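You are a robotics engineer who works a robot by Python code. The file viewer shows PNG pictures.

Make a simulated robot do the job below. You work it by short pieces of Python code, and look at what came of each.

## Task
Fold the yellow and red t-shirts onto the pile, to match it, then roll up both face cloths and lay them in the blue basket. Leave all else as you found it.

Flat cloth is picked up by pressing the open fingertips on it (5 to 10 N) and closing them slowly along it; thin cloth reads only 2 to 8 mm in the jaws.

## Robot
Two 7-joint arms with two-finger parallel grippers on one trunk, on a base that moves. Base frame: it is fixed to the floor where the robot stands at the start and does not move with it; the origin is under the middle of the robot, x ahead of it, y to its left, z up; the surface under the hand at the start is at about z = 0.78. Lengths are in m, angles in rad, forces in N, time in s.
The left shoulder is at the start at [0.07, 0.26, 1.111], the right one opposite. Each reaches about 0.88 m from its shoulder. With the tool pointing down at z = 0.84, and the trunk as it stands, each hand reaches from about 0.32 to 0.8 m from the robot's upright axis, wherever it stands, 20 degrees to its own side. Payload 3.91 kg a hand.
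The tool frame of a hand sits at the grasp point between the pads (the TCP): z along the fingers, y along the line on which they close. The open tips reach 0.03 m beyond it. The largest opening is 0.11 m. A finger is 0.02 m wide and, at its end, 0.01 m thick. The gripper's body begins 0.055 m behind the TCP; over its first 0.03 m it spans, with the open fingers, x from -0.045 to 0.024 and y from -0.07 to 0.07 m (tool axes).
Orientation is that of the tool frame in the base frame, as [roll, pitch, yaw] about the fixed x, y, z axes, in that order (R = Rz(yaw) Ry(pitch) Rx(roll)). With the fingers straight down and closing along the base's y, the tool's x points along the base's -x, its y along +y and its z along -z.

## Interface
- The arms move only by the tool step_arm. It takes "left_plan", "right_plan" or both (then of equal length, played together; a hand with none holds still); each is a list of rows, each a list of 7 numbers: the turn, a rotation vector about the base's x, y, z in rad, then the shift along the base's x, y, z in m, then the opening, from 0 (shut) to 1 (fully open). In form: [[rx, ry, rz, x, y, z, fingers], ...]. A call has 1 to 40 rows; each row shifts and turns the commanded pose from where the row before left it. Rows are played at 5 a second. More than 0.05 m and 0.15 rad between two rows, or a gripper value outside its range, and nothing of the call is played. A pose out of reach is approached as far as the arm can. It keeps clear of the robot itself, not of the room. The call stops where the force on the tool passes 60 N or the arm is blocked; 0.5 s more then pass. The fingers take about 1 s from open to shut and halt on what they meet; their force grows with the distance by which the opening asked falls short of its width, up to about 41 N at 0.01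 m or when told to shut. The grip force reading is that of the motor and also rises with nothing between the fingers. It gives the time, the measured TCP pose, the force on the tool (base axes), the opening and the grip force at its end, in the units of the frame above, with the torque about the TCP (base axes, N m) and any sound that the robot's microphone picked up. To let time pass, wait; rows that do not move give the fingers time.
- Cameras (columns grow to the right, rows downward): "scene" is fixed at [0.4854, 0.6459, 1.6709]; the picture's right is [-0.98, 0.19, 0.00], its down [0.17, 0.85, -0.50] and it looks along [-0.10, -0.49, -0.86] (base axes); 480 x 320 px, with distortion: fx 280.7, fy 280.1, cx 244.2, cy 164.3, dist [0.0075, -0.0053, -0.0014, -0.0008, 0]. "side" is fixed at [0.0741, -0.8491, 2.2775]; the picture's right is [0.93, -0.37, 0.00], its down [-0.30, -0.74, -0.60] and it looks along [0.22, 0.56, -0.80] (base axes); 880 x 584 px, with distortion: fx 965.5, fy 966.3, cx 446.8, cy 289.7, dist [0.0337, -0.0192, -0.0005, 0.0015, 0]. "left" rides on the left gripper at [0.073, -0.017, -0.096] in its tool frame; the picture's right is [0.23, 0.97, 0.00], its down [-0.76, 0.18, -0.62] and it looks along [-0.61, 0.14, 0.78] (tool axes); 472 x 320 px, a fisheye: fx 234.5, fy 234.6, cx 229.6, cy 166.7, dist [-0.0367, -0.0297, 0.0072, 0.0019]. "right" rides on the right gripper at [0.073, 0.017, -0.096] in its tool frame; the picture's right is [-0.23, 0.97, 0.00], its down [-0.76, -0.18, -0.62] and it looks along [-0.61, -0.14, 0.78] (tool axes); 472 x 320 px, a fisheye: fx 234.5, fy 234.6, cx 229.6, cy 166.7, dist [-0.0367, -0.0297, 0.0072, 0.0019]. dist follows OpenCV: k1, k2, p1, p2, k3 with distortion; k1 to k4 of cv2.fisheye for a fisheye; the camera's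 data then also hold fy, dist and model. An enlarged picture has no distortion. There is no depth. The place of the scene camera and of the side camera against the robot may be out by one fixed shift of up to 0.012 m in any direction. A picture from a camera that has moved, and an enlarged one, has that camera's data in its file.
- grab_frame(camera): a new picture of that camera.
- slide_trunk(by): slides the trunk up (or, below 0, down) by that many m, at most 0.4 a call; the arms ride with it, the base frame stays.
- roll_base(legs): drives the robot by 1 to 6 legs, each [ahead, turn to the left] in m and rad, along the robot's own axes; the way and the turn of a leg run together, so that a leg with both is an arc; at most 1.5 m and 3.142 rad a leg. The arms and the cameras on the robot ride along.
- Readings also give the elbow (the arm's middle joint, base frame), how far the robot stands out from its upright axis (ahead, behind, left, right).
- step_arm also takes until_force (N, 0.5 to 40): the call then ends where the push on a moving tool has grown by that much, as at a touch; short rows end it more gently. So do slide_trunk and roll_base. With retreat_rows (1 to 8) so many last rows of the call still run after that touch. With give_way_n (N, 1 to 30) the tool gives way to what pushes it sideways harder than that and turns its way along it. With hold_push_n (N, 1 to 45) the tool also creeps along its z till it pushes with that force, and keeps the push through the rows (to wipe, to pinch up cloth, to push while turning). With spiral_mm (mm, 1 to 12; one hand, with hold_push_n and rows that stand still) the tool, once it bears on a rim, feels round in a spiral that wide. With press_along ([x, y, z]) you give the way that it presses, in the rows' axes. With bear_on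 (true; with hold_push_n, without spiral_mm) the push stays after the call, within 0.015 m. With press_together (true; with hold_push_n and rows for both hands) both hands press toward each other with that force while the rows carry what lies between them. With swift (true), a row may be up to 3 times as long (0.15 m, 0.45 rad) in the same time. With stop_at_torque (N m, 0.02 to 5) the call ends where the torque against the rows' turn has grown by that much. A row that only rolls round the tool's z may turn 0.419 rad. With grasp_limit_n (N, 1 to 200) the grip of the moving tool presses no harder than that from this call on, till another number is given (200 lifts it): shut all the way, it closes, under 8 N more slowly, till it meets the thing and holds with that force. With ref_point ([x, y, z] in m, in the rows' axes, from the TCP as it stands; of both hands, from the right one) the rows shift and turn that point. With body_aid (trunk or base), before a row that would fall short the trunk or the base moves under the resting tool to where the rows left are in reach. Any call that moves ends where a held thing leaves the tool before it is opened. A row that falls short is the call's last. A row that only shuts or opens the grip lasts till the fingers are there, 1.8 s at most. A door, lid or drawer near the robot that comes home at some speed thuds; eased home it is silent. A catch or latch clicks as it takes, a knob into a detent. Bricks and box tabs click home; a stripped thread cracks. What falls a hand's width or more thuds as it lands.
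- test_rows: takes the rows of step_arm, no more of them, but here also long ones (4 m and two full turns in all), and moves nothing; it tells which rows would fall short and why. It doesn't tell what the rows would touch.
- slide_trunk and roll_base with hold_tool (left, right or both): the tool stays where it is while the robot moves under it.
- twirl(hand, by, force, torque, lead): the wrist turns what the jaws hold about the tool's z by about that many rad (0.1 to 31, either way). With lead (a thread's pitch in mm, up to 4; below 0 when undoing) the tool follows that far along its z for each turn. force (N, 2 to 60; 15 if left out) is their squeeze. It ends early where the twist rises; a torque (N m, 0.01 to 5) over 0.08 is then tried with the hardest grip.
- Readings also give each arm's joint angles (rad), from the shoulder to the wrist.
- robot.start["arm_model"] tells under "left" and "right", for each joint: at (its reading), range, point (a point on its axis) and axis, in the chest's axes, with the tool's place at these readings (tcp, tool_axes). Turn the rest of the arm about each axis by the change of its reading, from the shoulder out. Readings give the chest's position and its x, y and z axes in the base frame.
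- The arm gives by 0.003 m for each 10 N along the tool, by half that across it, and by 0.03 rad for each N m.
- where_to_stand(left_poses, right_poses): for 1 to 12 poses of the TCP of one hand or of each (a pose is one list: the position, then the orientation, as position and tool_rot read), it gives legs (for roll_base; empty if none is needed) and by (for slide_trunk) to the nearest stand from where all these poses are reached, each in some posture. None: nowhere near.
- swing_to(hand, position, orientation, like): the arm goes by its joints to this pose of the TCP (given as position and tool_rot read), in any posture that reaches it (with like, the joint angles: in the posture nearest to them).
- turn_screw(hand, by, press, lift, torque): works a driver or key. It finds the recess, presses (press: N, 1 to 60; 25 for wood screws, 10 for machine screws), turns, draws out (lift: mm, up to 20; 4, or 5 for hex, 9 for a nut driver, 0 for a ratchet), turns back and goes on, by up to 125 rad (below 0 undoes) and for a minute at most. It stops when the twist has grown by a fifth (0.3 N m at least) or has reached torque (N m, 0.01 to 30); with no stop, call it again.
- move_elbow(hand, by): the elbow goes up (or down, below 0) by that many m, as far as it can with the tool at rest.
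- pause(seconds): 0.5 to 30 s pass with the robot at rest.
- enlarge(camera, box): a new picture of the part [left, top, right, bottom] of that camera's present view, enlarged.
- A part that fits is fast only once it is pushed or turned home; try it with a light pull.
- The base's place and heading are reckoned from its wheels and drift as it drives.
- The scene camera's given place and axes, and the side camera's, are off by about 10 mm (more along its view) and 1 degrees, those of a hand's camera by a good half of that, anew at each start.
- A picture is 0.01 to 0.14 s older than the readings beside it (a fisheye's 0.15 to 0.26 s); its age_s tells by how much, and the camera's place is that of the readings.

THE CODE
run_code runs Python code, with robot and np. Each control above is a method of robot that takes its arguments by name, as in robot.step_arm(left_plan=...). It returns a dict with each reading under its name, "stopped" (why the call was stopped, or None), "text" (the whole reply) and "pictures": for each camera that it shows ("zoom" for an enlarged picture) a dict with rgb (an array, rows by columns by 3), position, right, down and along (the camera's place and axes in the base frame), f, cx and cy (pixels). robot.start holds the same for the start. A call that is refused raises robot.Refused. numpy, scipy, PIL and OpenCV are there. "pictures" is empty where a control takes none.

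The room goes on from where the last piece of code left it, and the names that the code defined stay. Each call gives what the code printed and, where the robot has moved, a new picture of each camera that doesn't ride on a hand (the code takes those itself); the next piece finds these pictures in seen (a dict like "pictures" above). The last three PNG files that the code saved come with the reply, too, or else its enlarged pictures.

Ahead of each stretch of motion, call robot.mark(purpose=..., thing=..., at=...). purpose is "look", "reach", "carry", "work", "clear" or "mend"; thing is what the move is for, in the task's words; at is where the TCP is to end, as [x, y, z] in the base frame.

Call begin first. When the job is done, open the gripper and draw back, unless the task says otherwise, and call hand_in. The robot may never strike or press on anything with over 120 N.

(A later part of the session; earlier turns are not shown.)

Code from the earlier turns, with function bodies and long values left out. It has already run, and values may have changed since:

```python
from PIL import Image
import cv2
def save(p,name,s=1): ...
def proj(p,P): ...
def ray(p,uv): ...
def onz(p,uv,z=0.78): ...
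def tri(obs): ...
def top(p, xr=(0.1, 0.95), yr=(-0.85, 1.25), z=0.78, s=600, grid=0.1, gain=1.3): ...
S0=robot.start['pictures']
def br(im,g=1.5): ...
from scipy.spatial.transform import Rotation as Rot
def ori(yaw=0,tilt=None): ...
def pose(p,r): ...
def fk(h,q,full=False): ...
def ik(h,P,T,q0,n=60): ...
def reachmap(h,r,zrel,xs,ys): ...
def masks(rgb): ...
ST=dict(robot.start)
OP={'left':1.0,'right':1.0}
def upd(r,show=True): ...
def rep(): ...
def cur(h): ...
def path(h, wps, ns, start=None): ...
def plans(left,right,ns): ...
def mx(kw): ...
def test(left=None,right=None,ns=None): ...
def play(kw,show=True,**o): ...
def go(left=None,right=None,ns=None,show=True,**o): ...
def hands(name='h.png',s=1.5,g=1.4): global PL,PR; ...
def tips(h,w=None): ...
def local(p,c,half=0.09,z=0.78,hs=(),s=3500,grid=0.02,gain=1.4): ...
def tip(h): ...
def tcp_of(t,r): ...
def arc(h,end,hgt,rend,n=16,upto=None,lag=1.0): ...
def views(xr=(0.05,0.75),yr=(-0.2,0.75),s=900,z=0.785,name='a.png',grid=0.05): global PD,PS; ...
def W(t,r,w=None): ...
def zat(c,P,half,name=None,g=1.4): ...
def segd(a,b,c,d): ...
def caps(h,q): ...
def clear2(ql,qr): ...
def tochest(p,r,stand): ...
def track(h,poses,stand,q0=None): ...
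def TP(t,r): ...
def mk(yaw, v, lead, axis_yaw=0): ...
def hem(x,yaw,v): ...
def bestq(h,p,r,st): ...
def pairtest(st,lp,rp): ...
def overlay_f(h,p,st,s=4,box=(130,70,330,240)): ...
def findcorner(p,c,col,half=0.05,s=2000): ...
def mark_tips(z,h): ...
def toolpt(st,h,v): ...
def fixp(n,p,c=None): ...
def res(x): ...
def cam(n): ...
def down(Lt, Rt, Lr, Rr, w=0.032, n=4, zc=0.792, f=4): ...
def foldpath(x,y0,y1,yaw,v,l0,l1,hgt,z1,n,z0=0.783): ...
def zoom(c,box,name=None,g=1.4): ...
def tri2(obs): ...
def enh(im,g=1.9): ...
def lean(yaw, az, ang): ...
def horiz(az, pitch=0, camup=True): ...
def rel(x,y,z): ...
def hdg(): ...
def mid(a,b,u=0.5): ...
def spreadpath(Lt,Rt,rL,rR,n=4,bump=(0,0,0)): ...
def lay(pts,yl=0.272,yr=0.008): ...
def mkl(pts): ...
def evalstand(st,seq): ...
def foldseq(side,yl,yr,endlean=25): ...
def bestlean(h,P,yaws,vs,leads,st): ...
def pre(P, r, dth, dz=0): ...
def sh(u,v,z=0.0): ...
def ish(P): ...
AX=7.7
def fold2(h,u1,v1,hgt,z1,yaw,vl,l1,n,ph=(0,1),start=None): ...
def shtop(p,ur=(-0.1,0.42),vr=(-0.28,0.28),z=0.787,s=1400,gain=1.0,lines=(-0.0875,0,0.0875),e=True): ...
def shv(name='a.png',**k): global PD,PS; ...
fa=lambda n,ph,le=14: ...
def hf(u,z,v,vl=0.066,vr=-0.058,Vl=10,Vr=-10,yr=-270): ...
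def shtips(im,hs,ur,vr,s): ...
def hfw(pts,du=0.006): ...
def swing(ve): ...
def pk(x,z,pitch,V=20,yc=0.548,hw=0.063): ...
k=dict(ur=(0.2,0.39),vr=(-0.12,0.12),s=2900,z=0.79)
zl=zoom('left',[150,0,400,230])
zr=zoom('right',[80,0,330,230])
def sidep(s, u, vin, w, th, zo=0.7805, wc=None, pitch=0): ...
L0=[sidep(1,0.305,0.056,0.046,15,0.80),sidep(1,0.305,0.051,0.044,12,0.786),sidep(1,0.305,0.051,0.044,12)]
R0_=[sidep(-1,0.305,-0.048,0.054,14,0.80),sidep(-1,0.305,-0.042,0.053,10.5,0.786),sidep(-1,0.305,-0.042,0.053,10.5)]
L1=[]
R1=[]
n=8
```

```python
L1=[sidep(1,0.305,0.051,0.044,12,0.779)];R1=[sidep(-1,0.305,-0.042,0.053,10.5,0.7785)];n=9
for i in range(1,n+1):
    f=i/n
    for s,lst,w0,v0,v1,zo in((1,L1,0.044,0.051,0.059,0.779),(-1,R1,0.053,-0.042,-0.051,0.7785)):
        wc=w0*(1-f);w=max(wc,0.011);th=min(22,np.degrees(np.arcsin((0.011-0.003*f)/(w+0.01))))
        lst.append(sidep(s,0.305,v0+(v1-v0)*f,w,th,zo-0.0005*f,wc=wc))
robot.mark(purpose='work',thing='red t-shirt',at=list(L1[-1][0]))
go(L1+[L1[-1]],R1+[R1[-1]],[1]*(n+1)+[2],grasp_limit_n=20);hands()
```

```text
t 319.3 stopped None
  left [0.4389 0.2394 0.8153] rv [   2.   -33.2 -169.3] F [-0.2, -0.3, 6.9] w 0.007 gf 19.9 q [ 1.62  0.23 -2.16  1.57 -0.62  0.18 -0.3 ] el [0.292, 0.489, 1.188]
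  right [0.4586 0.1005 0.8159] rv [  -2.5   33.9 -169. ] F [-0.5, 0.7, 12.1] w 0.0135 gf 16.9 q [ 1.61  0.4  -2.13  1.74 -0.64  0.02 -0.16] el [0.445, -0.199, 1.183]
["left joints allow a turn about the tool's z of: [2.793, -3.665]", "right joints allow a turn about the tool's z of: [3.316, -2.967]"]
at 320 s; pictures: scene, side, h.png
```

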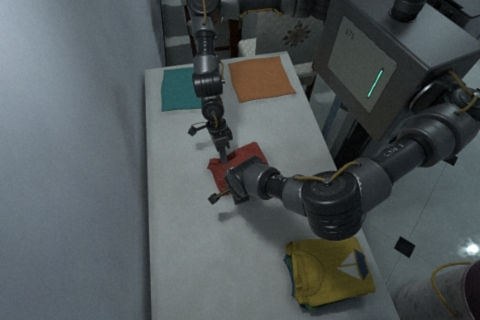

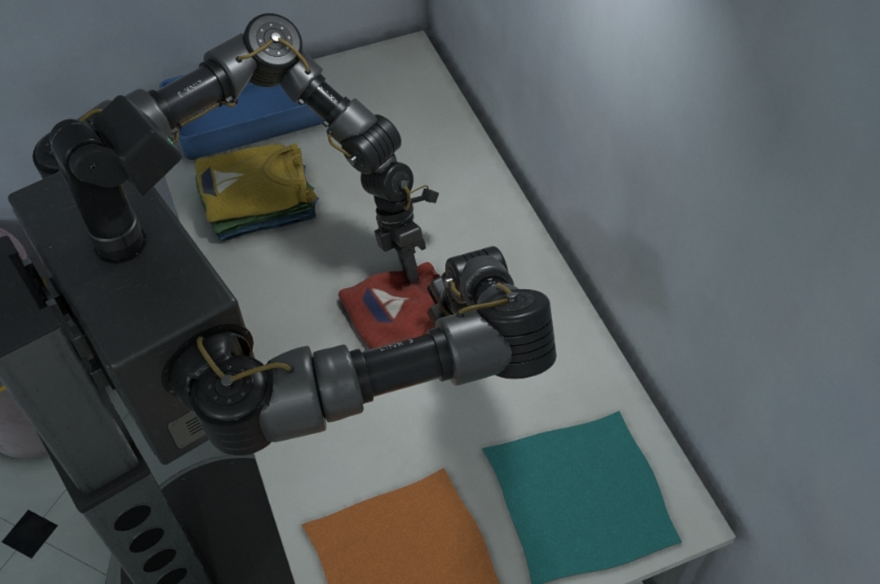

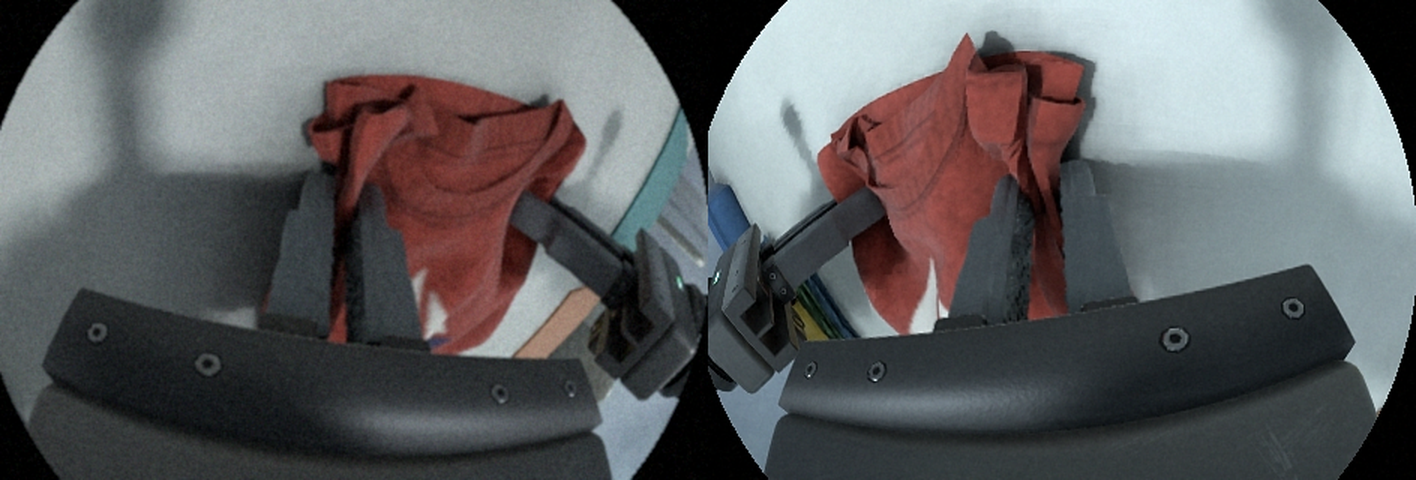

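```python
vl,vr=ish(tip('left'))[1],ish(tip('right'))[1];print(vl,vr)
def pkw(pts): return [W(sh(u,vl,z),mk(180,p,22,AX)) for u,z,p in pts],[W(sh(u,vr,z),mk(-180,p,-22,AX)) for u,z,p in pts]
Lw,Rw=pkw([(0.304,0.80,-1),(0.296,0.84,-7),(0.275,0.89,-14),(0.255,0.94,-18)]);ns=[2,2,2,2]
r=test(Lw,Rw,ns)
if 'every row' in r['text']:
    robot.mark(purpose='carry',thing='red t-shirt',at=[0.28,0.61,0.885])
    go(Lw,Rw,ns);hands()
    z1=zat('scene',sh(0.22,0,0.86),45);z2=zat('side',sh(0.22,0,0.86),90)
    save(np.hstack([cv2.resize(enh(z1),(870,580)),enh(z2)]),'z.png',0.85)
```

```text
0.0624 -0.055
{'left_plan': (np.float64(0.0286), np.float64(0.061), 8), 'right_plan': (np.float64(0.0286), np.float64(0.061), 8)}
every row is in reach
t 325.1 stopped None
  left [0.3814 0.2322 0.9628] rv [  27.8  -30.2 -163.9] F [-0.8, 0.5, 0.1] w 0.0065 gf 17.6 q [ 1.94  0.35 -2.05  2.17 -0.75 -0.25  0.12] el [0.254, 0.521, 1.306]
  right [0.3995 0.0932 0.9609] rv [  24.9   33.6 -171.1] F [-0.5, -0.3, -0.7] w 0.0112 gf 16.7 q [ 1.96  0.36 -2.06  2.3  -0.87 -0.37  0.42] el [0.424, -0.191, 1.313]
["left joints allow a turn about the tool's z of: [3.142, -2.793]", "right joints allow a turn about the tool's z of: [2.443, -3.316]"]
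at 326 s; pictures: scene, side, h.png, z.png
```

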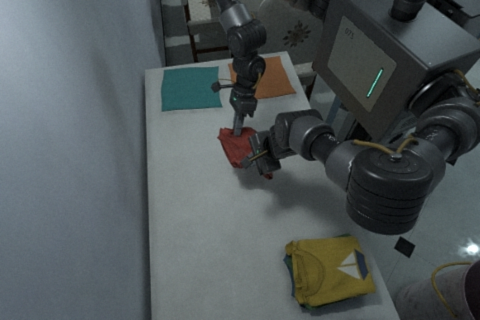

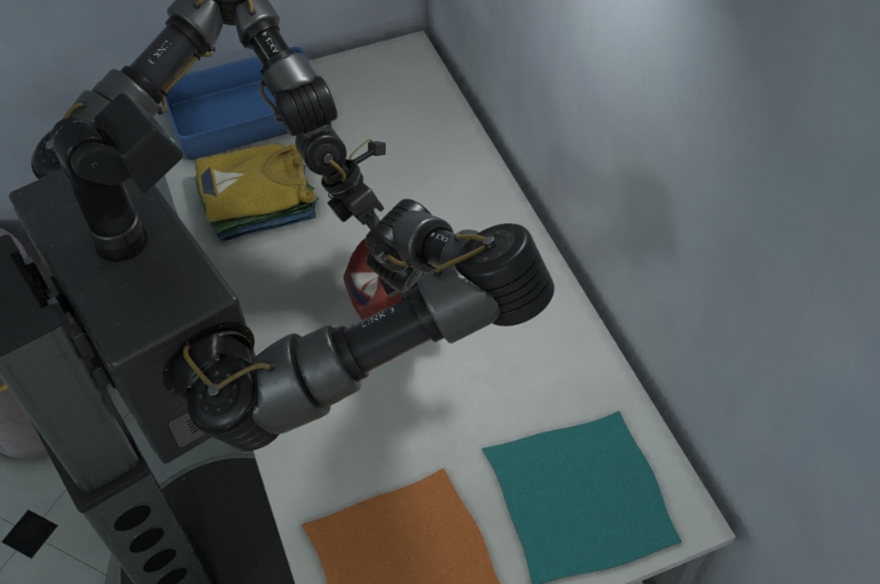

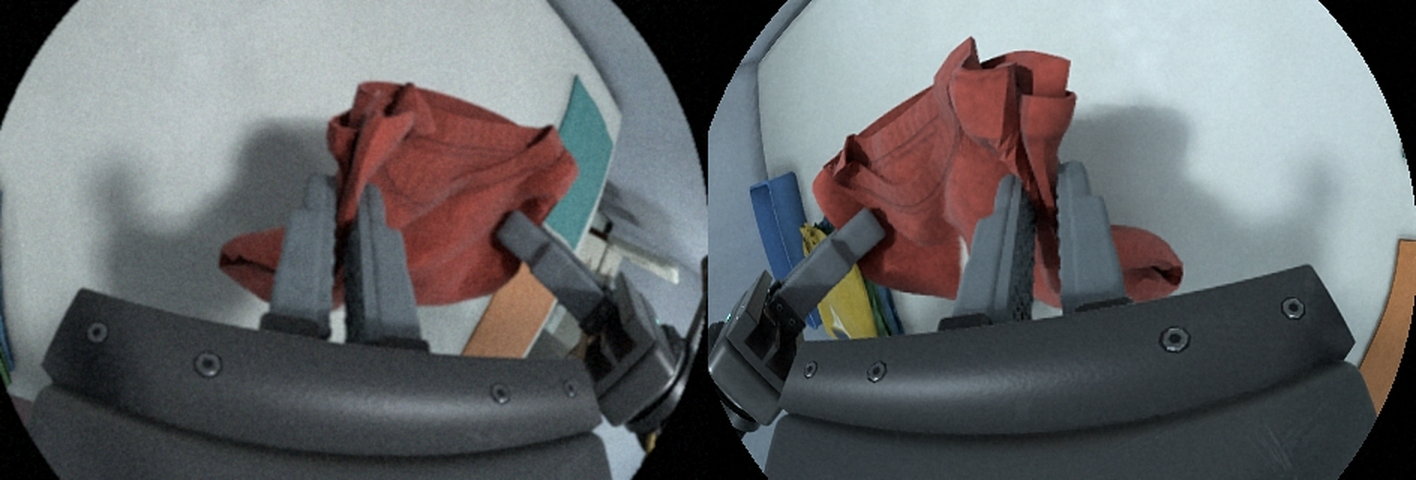

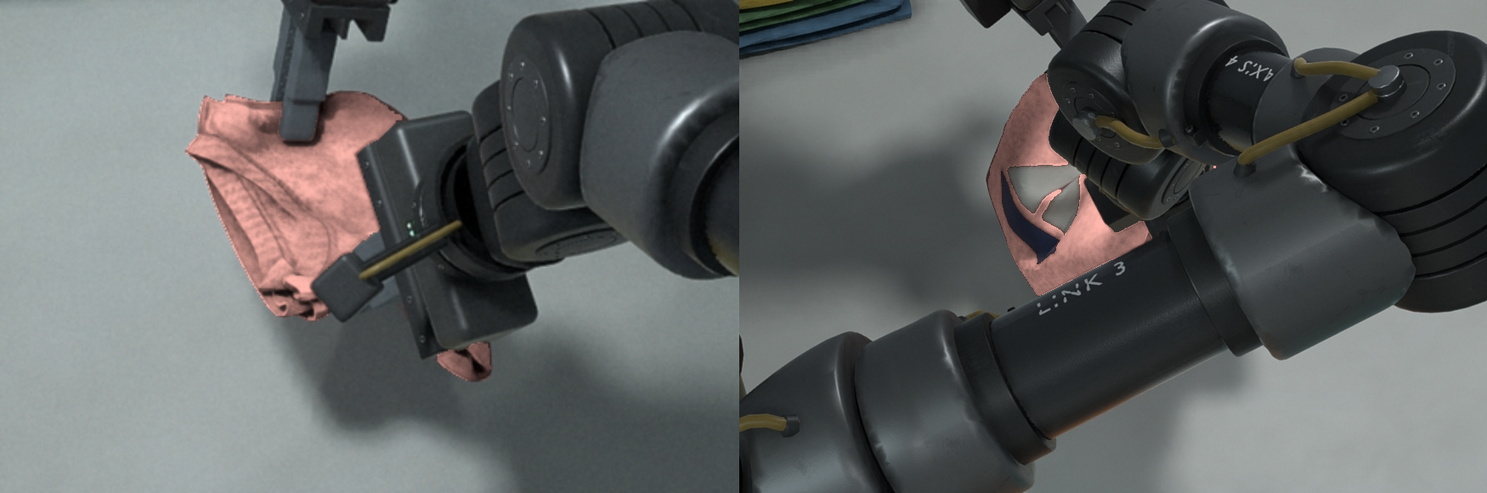

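```python
c=tri2([(PL,(150,174)),(z1,(482/0.85/1.8125,366/0.85/1.8125))]);print('spine L',c,ish(c[0]))
print('tips',ish(tip('left')),tip('left'),tip('right'))
for z in(0.80,0.82,0.84): print(z,ish(onz(PR,(313,181),z)[0]),ish(onz(PL,(150,174),z)[0]))
y1=zat('scene',[0.22,0.55,0.83],48);y2=zat('side',[0.22,0.55,0.83],62)
save(np.hstack([top(p,(0.07,0.37),(0.42,0.68),z=0.845,s=2400,grid=0.02,gain=1.3) for p in(y1,y2)]),'p.png')
```

```text
spine L (array([0.3136, 0.2364, 0.8416]), np.float64(0.0015)) [0.1797 0.0876]
tips [0.2555 0.0636] [0.39191495 0.22283869 0.93630846] [0.40733935 0.10457814 0.9342714 ]
0.8 [ 0.1473 -0.0835] [0.1615 0.0807]
0.82 [ 0.1574 -0.0864] [0.1709 0.0845]
0.84 [ 0.1675 -0.0894] [0.1803 0.0882]
at 326 s; pictures: p.png
```

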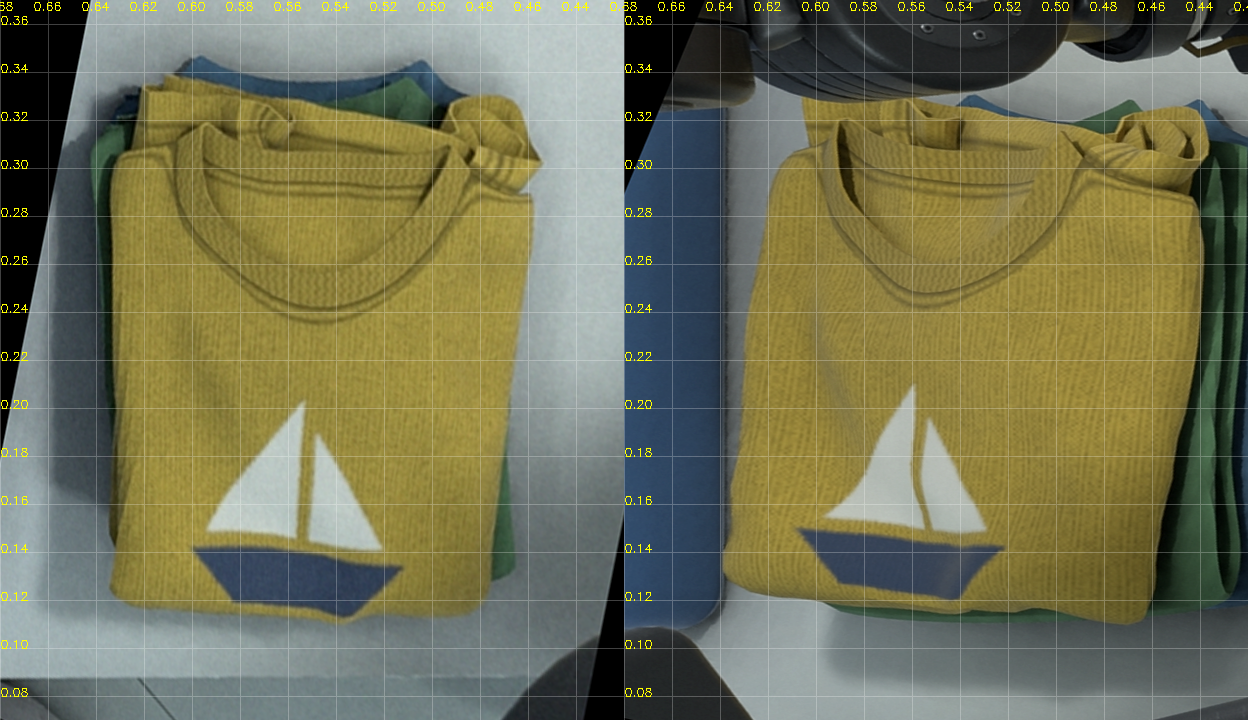

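```python
YC=0.548
def pilew(x,z,p,V=22,dy=0,w=None): return W([x,YC+vl+dy,z],mk(180,p,V,0),w),W([x,YC+vr-dy,z],mk(-180,p,-V,0),w)
dth=54-np.degrees(ST['robot x, y, heading'][2])
a,b=pilew(0.198,1.0,-14)
pa=pre(a[0],a[1],dth);pb=pre(b[0],b[1],dth)
# rigid in-between
def pairmid(u):
    (l0,rl0),(r0,rr0)=cur('left'),cur('right');c0=(l0+r0)/2;c1=(pa[0]+pb[0])/2
    v0=l0-r0;v1=pa[0]-pb[0];an=np.arctan2(v1[1],v1[0])-np.arctan2(v0[1],v0[0])
    v=Rot.from_euler('z',an*u).apply(v0);c=c0+(c1-c0)*u;c[2]=c0[2]+(c1[2]-c0[2])*min(1,u*1.5)
    return (c+v/2,mid(rl0,pa[1],u)),(c-v/2,mid(rr0,pb[1],u))
ms=[pairmid(u) for u in(0.25,0.5,0.75)]
Lw=[m[0] for m in ms]+[pa];Rw=[m[1] for m in ms]+[pb]
r=test(Lw,Rw,[3,2,2,3])
if 'every row' in r['text']:
    go(Lw,Rw,[3,2,2,3],show=False)
    upd(robot.roll_base(legs=[[0,np.radians(dth)]]))
    print(ST['robot x, y, heading'],tip('left'),tip('right'));hands()
    z1=zat('scene',[0.2,0.55,0.9],55);z2=zat('side',[0.2,0.55,0.9],75)
    save(br(np.hstack([cv2.resize(z1['rgb'],(870,580)),z2['rgb']]),1.4),'z.png',0.85)
```

```text
{'left_plan': (np.float64(0.0227), np.float64(0.109), 10), 'right_plan': (np.float64(0.02), np.float64(0.101), 10)}
every row is in reach
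t 331.8 stopped None
  left [0.1881 0.6245 1.0266] rv [  22.   -32.9 -172.1] F [-1.1, 0.1, 0.1] w 0.0065 gf 16.9 q [ 2.02  0.3  -2.24  1.39 -0.7   0.82 -1.13] el [-0.112, 0.606, 1.33]
  right [0.1899 0.4851 1.0268] rv [-21.4 -34.  173.5] F [0.8, -0.1, -1.3] w 0.0101 gf 19.4 q [ 2.15 -0.15 -1.95  1.9  -1.14 -0.01  1.44] el [0.303, 0.282, 1.38]
[-0.0626, 0.0688, 0.955] [0.19571525 0.61383016 0.99961551] [0.19711438 0.49614713 0.99985721]
at 332 s; pictures: scene, side, h.png, z.png
```

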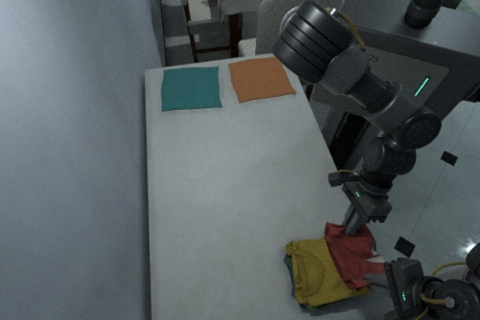

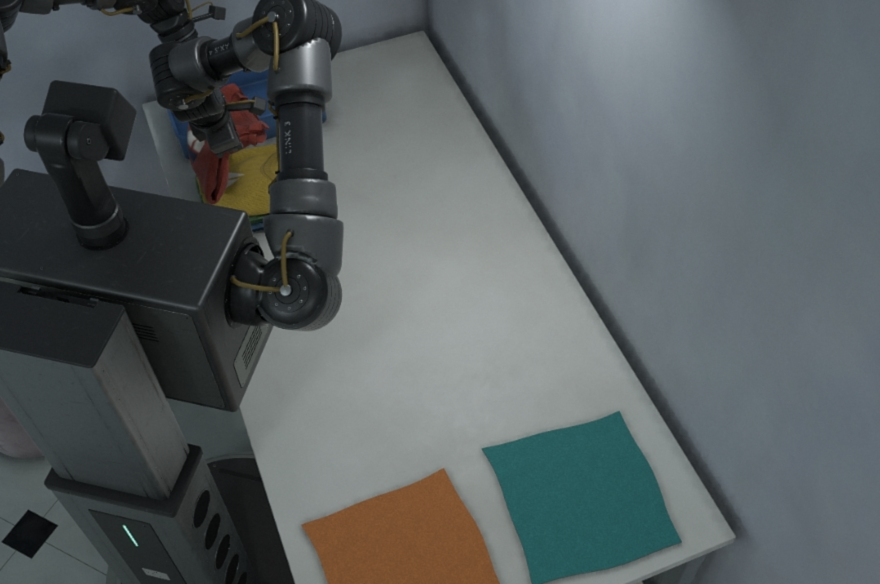

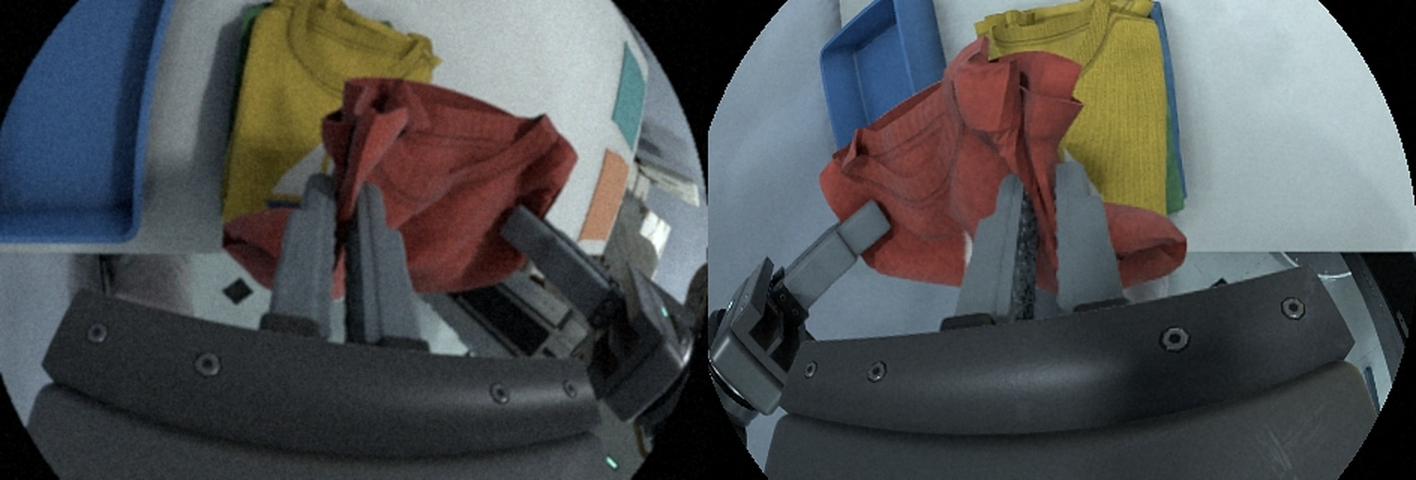

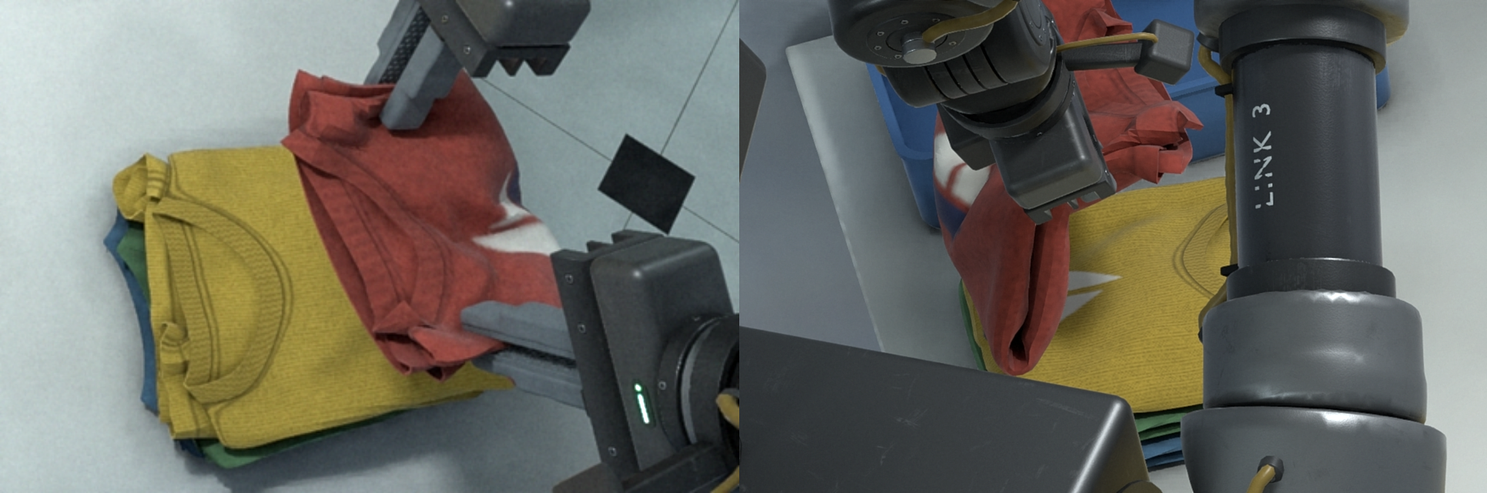

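```python
print('spine R',tri2([(PR,(316,165)),(z2,(328,432))]))
for z in(0.885,0.9): print(z,np.round(onz(PL,(151,158),z)[0],3),np.round(onz(PR,(316,165),z)[0],3))
save(np.hstack([top(p,(0.05,0.37),(0.42,0.68),z=0.845,s=2400,grid=0.02,gain=1.3) for p in(PL,PR)]),'p.png')
```

```text
spine R (array([0.1276, 0.4537, 0.909 ]), np.float64(0.0044))
0.885 [0.124 0.637 0.885] [0.111 0.459 0.885]
0.9 [0.131 0.639 0.9  ] [0.119 0.457 0.9  ]
at 332 s; pictures: p.png
```

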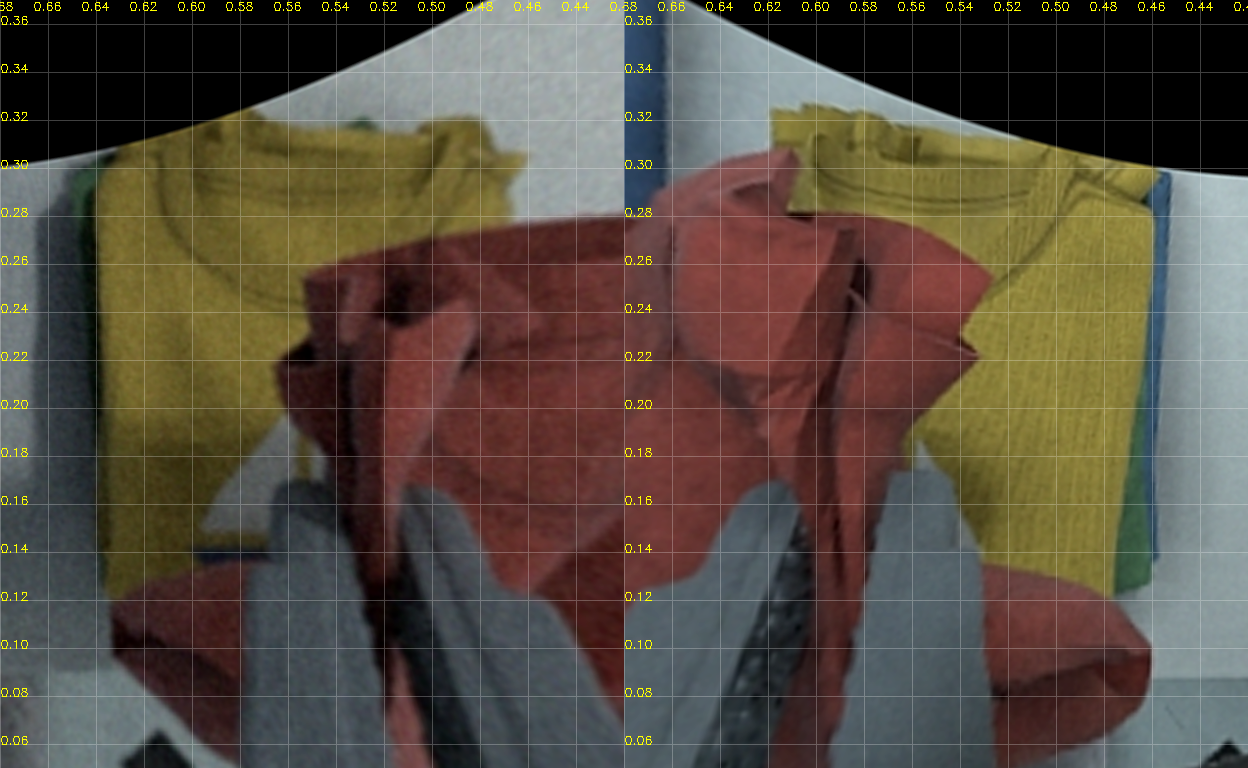

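```python
YC=0.5535
ww=[pilew(*p) for p in[(0.197,0.975,-12),(0.207,0.952,-9),(0.228,0.925,-6),(0.248,0.895,-3),(0.259,0.872,-1),(0.263,0.858,0)]]
Lw=[w[0] for w in ww];Rw=[w[1] for w in ww];ns=[2,2,2,2,2,2]
r=test(Lw,Rw,ns)
def pv(name='z.png',c=(0.21,0.55,0.86)):
    global z1,z2
    z1=zat('scene',c,52);z2=zat('side',c,68)
    save(br(np.hstack([cv2.resize(z1['rgb'],(870,580),interpolation=cv2.INTER_CUBIC),z2['rgb']]),1.4),name,0.85)
if 'every row' in r['text']:
    go(Lw,Rw,ns);hands();pv()
```

```text
{'left_plan': (np.float64(0.0191), np.float64(0.026), 12), 'right_plan': (np.float64(0.0191), np.float64(0.026), 12)}
left hand would fall short: row 11, 12 (row 11: joint 3 at its end (1 is at the shoulder); short by 0.007 m and 0.0 rad; another posture of the arm reaches the last pose; with body_aid the robot looks for a place from which the rows are in reach)
at 332 s; pictures: scene, side
```

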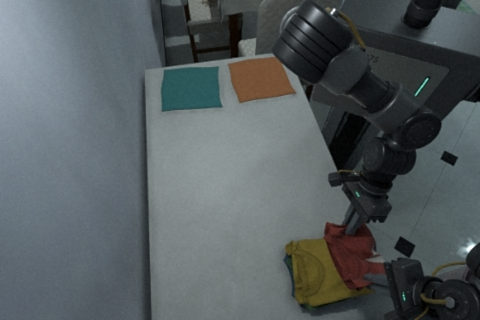

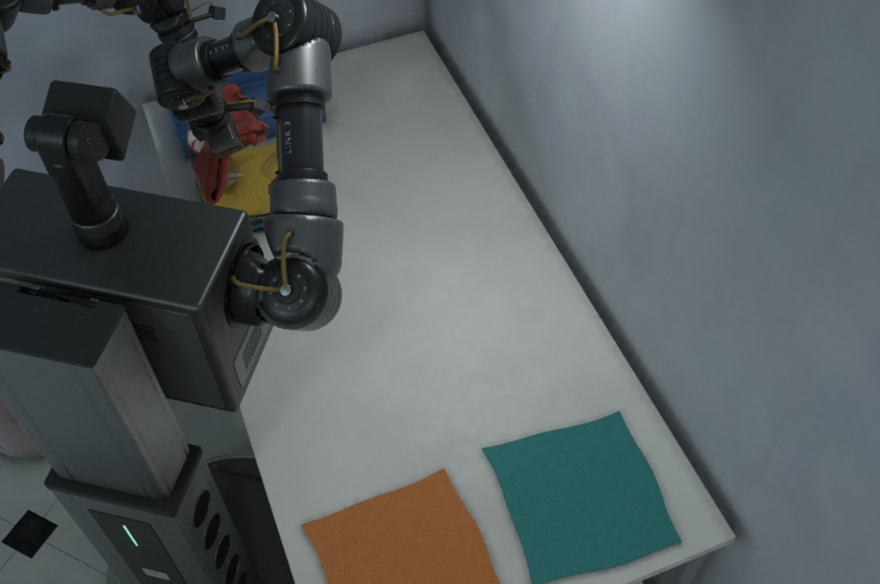

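```python
def pl(x,z,p,VL,VR=22,dy=0,w=None,dyr=None): return W([x,YC+vl+dy,z],mk(180,p,VL,0),w),W([x,YC+vr-(dy if dyr is None else dyr),z],mk(-180,p,-VR,0),w)
for pe,VL,V2 in((-5,18,10),(-8,16,8),(-8,12,4)):
    ww=[pl(0.197,0.975,-13,21),pl(0.207,0.952,-11,20),pl(0.228,0.925,-9,19),pl(0.248,0.895,(pe-9)/2,(VL+19)/2),pl(0.259,0.872,pe,VL),pl(0.263,0.858,pe,VL),
        pl(0.263,0.857,pe,VL-2,dy=0.012,w=0.03),pl(0.263,0.858,pe,V2,dy=0.04,w=0.035,dyr=0.05),pl(0.255,0.90,pe,V2,dy=0.048,w=0.035,dyr=0.07)]
    Lw=[w[0] for w in ww];Rw=[w[1] for w in ww]
    r=test(Lw,Rw,[2]*9)
    if 'every row' in r['text']: break
print(pe,VL,V2)
```

```text
{'left_plan': (np.float64(0.029), np.float64(0.052), 18), 'right_plan': (np.float64(0.0302), np.float64(0.017), 18)}
every row is in reach
-5 18 10
at 332 s; pictures: scene, side
```

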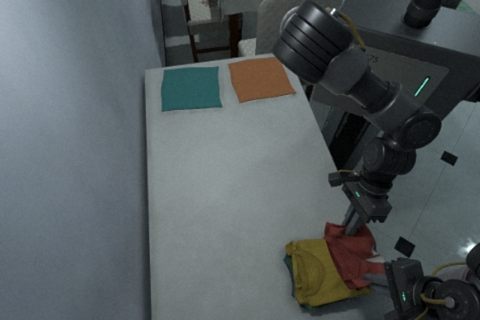

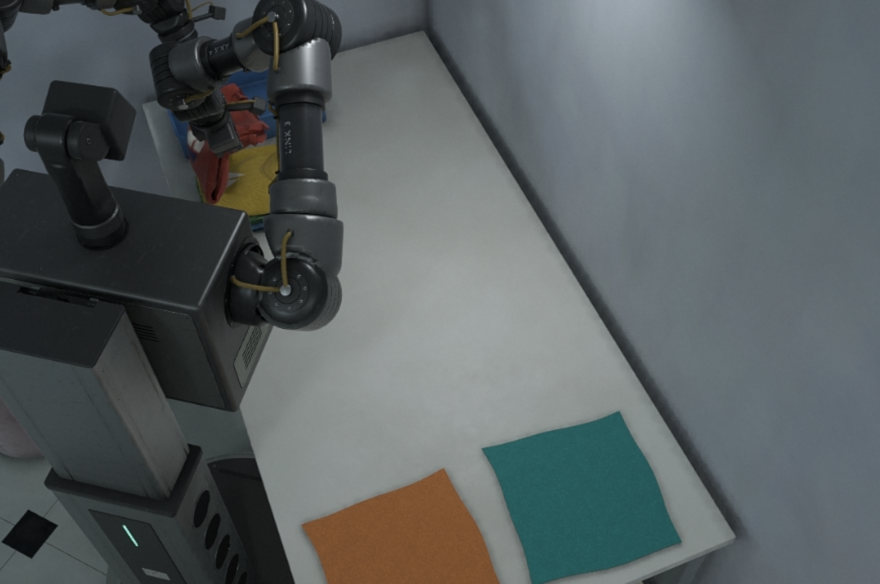

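```python
go(Lw[:6],Rw[:6],[2]*6);hands();pv()
save(np.hstack([top(p,(0.05,0.37),(0.42,0.68),z=0.855,s=2200,grid=0.02,gain=1.3) for p in(z1,z2)]),'p.png')
```

```text
t 334.7 stopped None
  left [0.2608 0.6249 0.8869] rv [   7.4  -27.4 -176.7] F [-0.6, 0.0, 0.1] w 0.0065 gf 17.1 q [ 1.7  -0.09 -2.4   0.81 -0.78  0.94 -1.32] el [0.025, 0.552, 1.213]
  right [0.2614 0.4873 0.8857] rv [ -8.  -34.1 175.5] F [-0.1, -0.5, 0.8] w 0.0101 gf 19.0 q [ 1.83  0.05 -2.15  1.83 -0.88 -0.28  1.13] el [0.399, 0.282, 1.265]
["left joints allow a turn about the tool's z of: [1.92, -4.887]", "right joints allow a turn about the tool's z of: [1.92, -4.189]"]
at 336 s; pictures: scene, side, h.png, z.png, p.png
```

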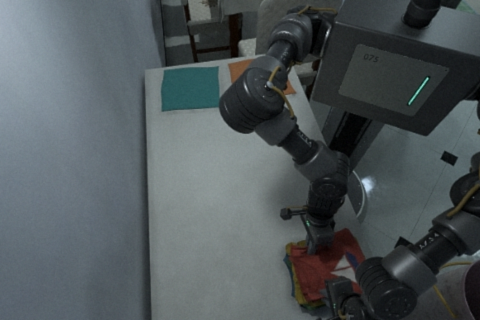

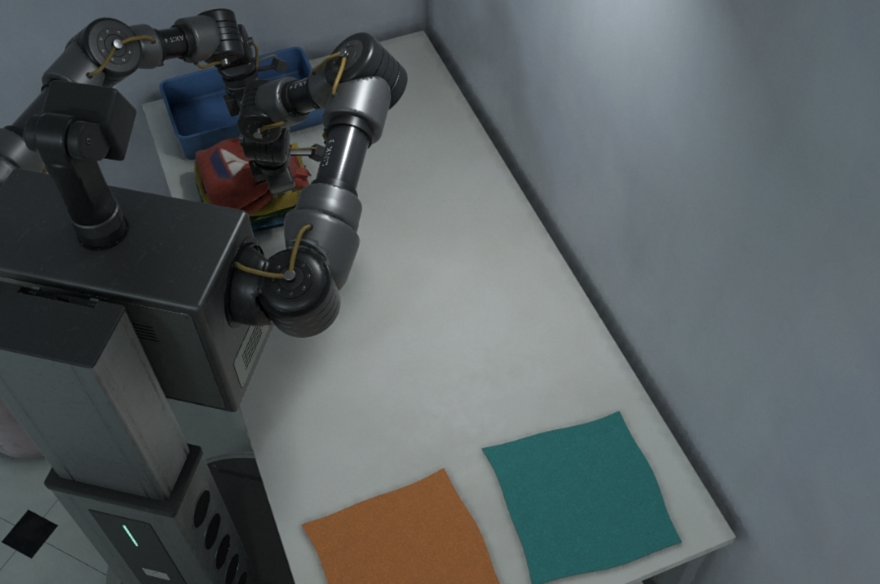

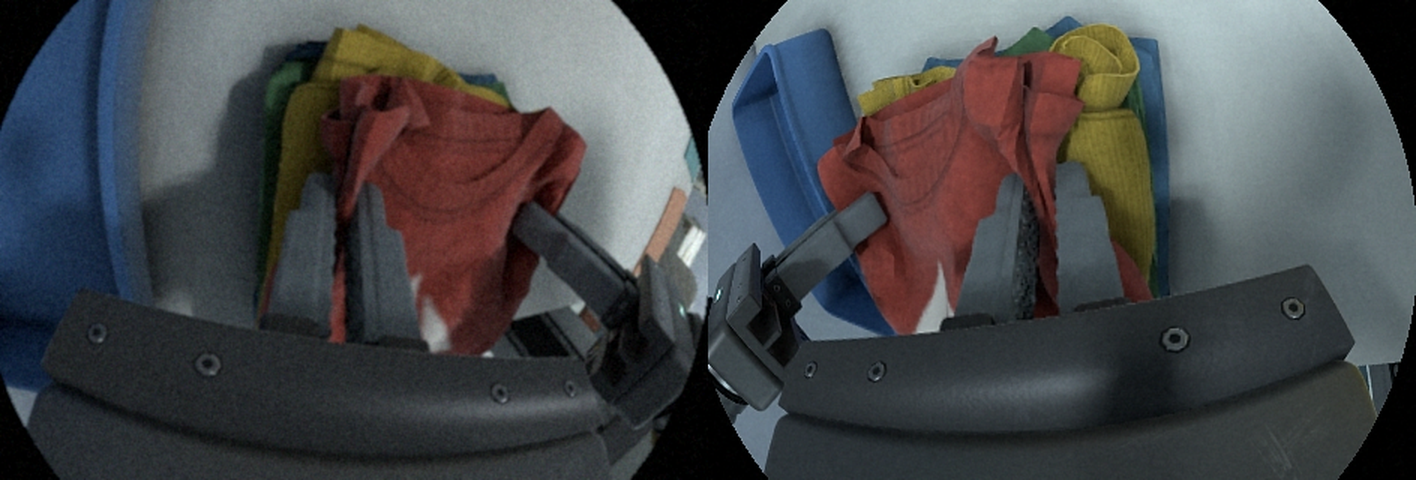

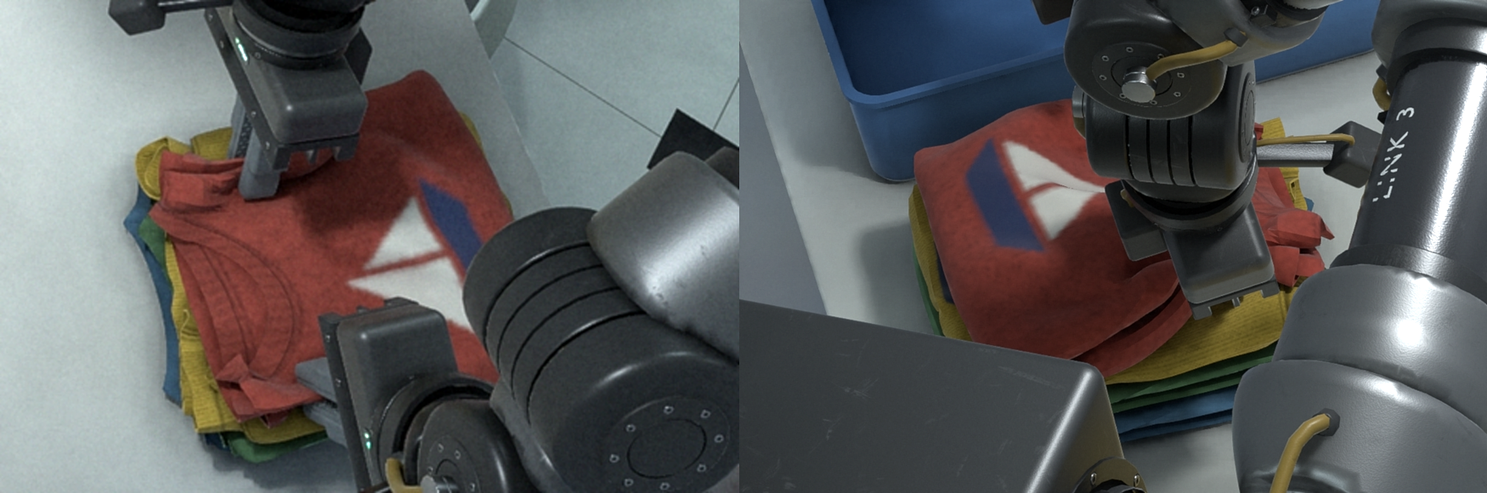

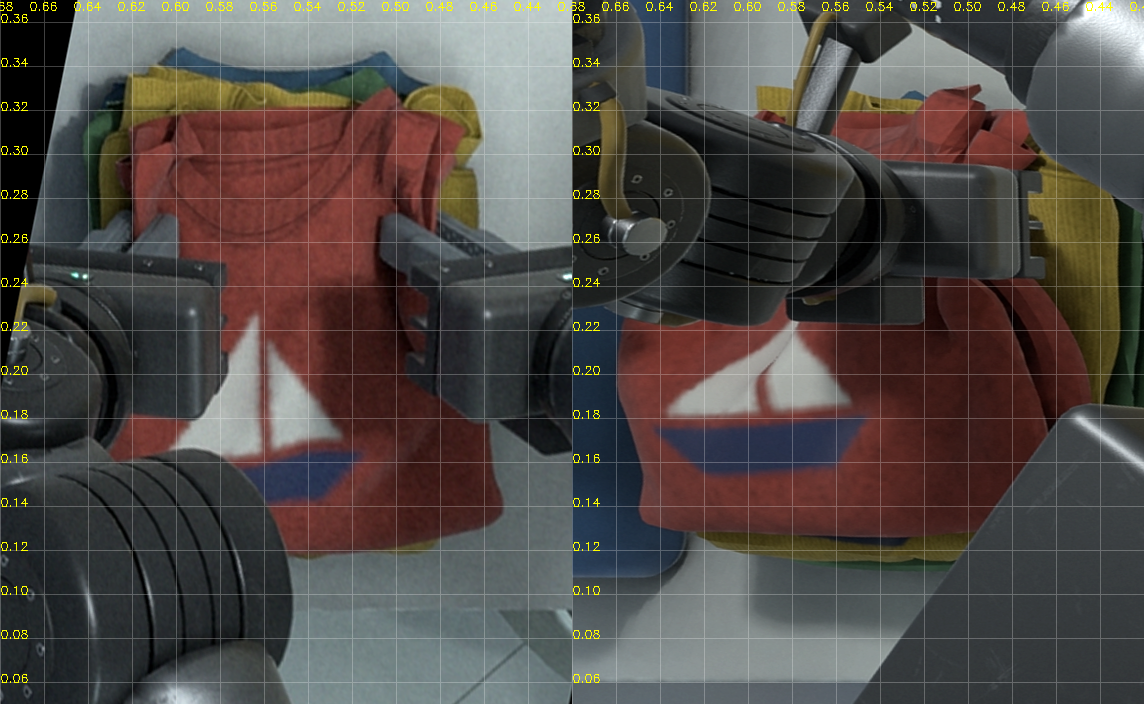

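```python
ww=[pl(0.263,0.856,-5,17,dy=0.005),pl(0.263,0.856,-5,16,dy=0.015,w=0.026,dyr=0.017),pl(0.263,0.856,-5,11,dy=0.04,w=0.03,dyr=0.052),pl(0.258,0.875,-5,9,dy=0.05,w=0.03,dyr=0.07),pl(0.24,0.96,-5,8,VR=15,dy=0.05,w=0.03,dyr=0.12)]
Lw=[w[0] for w in ww];Rw=[w[1] for w in ww];ns=[1,2,3,2,3]
r=test(Lw,Rw,ns)
if 'every row' in r['text']:
    robot.mark(purpose='clear',thing='red t-shirt',at=list(Lw[-1][0]))
    go(Lw,Rw,ns);hands();pv()
    save(np.hstack([top(p,(0.05,0.37),(0.42,0.68),z=0.865,s=2200,grid=0.02,gain=1.3) for p in(z1,z2)]),'p.png')
```

```text
{'left_plan': (np.float64(0.0373), np.float64(0.029), 11), 'right_plan': (np.float64(0.0421), np.float64(0.041), 11)}
every row is in reach
t 343.1 stopped None
  left [0.2366 0.6692 0.9906] rv [   8.   -13.1 -179.3] F [-0.7, 0.2, -0.2] w 0.0302 gf 0.1 q [ 1.91 -0.01 -2.35  0.92 -0.98  0.87 -1.45] el [-0.002, 0.558, 1.29]
  right [0.2359 0.3699 0.9895] rv [ -7.3 -23.2 177.6] F [0.1, -0.2, -1.0] w 0.0301 gf 0.1 q [ 2.13  0.13 -2.02  2.29 -1.   -0.07  1.49] el [0.396, 0.231, 1.376]
["left joints allow a turn about the tool's z of: [1.745, -4.887]", "right joints allow a turn about the tool's z of: [1.396, -4.363]"]
at 343 s; pictures: scene, side, h.png, z.png, p.png
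```

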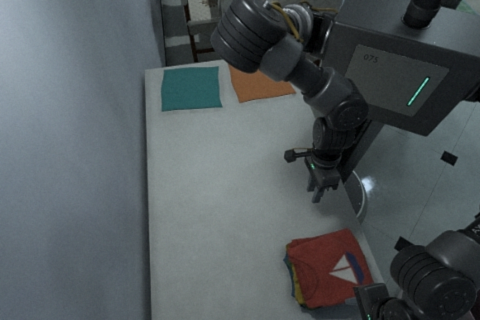

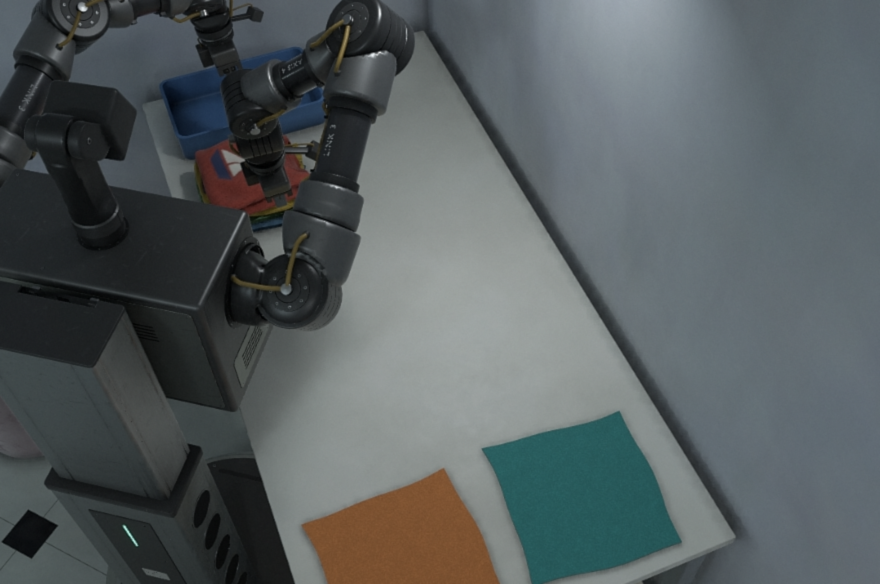

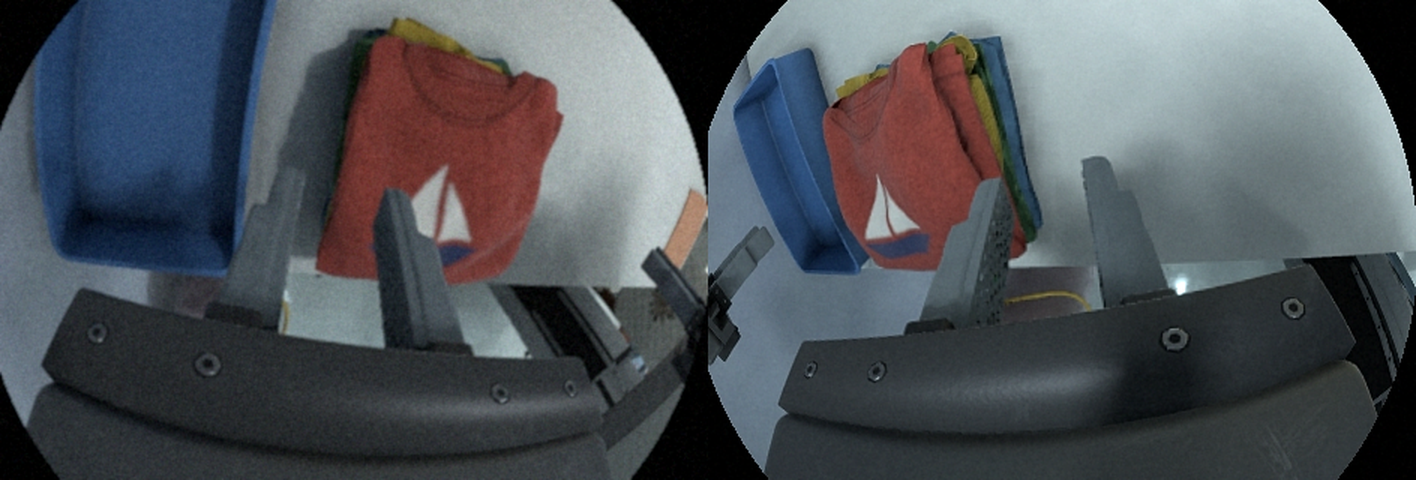

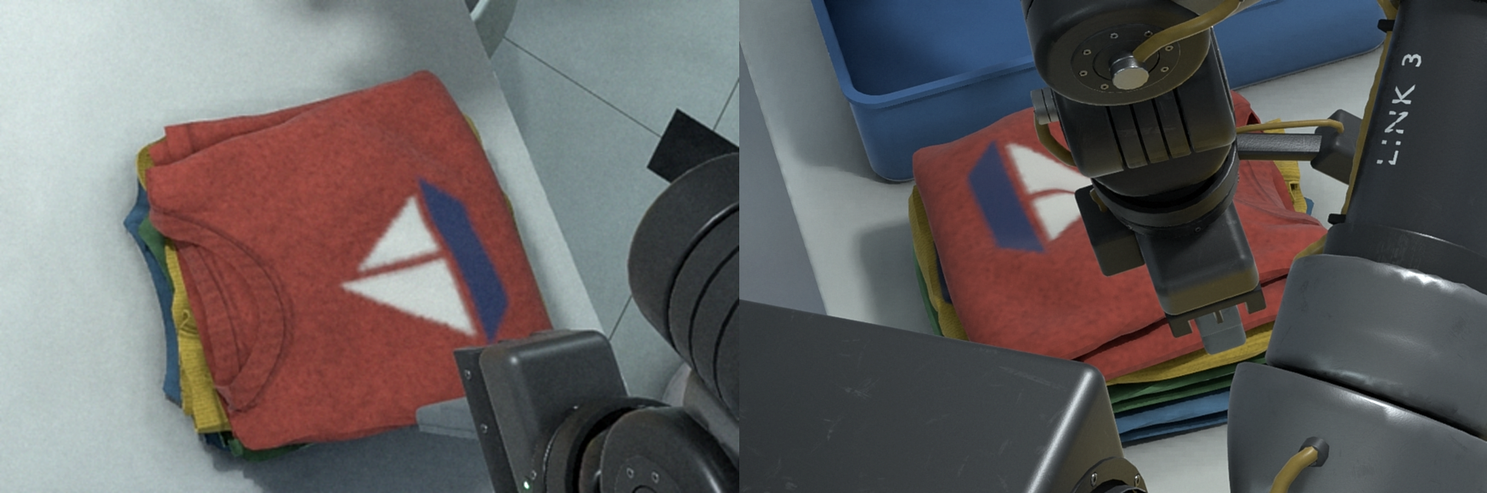

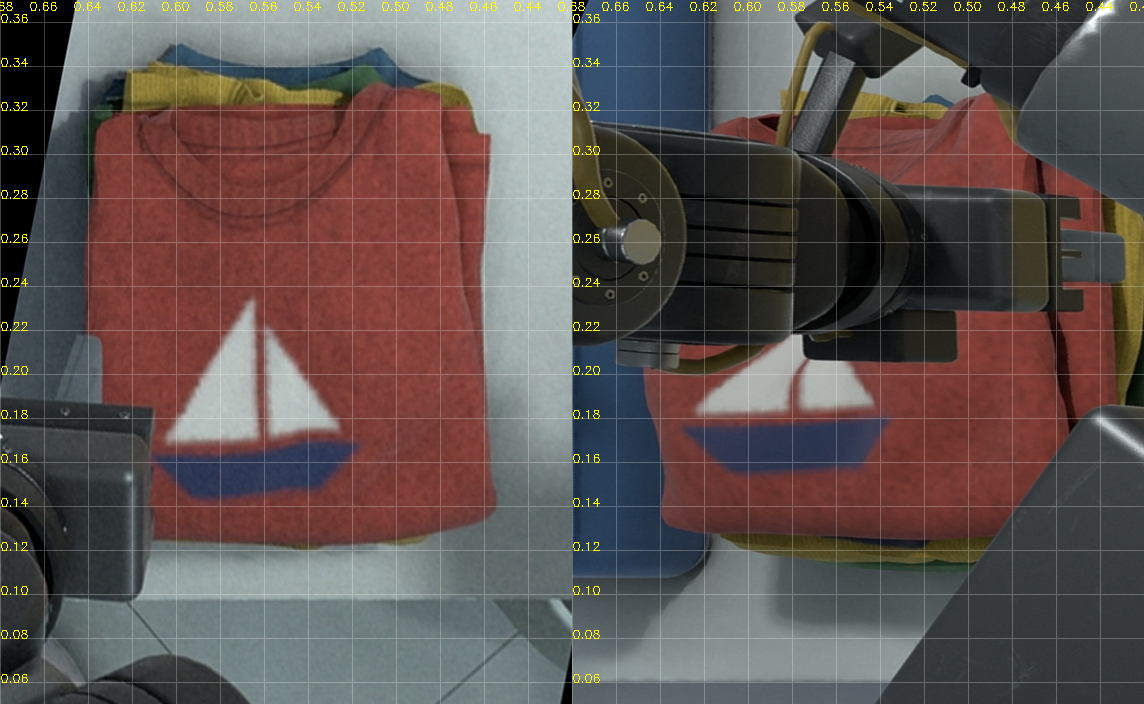

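```python
rep();print(ST['robot x, y, heading'],ST['chest position'],OP)
PLb=cam('left');PRb=cam('right')
zb=zoom('left',[10,0,230,220]);save(br(zb['rgb'],1.5),'b1.png',1.8)
S_b=S0['side'];uv=proj(fixp('side',S_b),np.array([0.26,0.8,0.83]));print(uv)
zs=zat('side',[0.26,0.8,0.83],70);save(br(zs['rgb'],1.4),'b2.png')
views(xr=(0.04,0.75),yr=(-0.48,-0.08),s=1300,z=0.784,name='c.png')
im=np.array(Image.open('c.png'));h=im.shape[0]//2;save(np.hstack([im[:h],im[h:2*h]]),'c.png')
import time
```

```text
t 343.1 stopped None
  left [0.2366 0.6692 0.9906] rv [   8.   -13.1 -179.3] F [-0.7, 0.2, -0.2] w 0.0302 gf 0.1 q [ 1.91 -0.01 -2.35  0.92 -0.98  0.87 -1.45] el [-0.002, 0.558, 1.29]
  right [0.2359 0.3699 0.9895] rv [ -7.3 -23.2 177.6] F [0.1, -0.2, -1.0] w 0.0301 gf 0.1 q [ 2.13  0.13 -2.02  2.29 -1.   -0.07  1.49] el [0.396, 0.231, 1.376]
[-0.0626, 0.0687, 0.955] [-0.0634, 0.0697, 1.1855] {'left': 0.2727272727272727, 'right': 0.2727272727272727}
[238.99543167  97.84898081]
at 343 s; pictures: b1.png, b2.png, c.png
```

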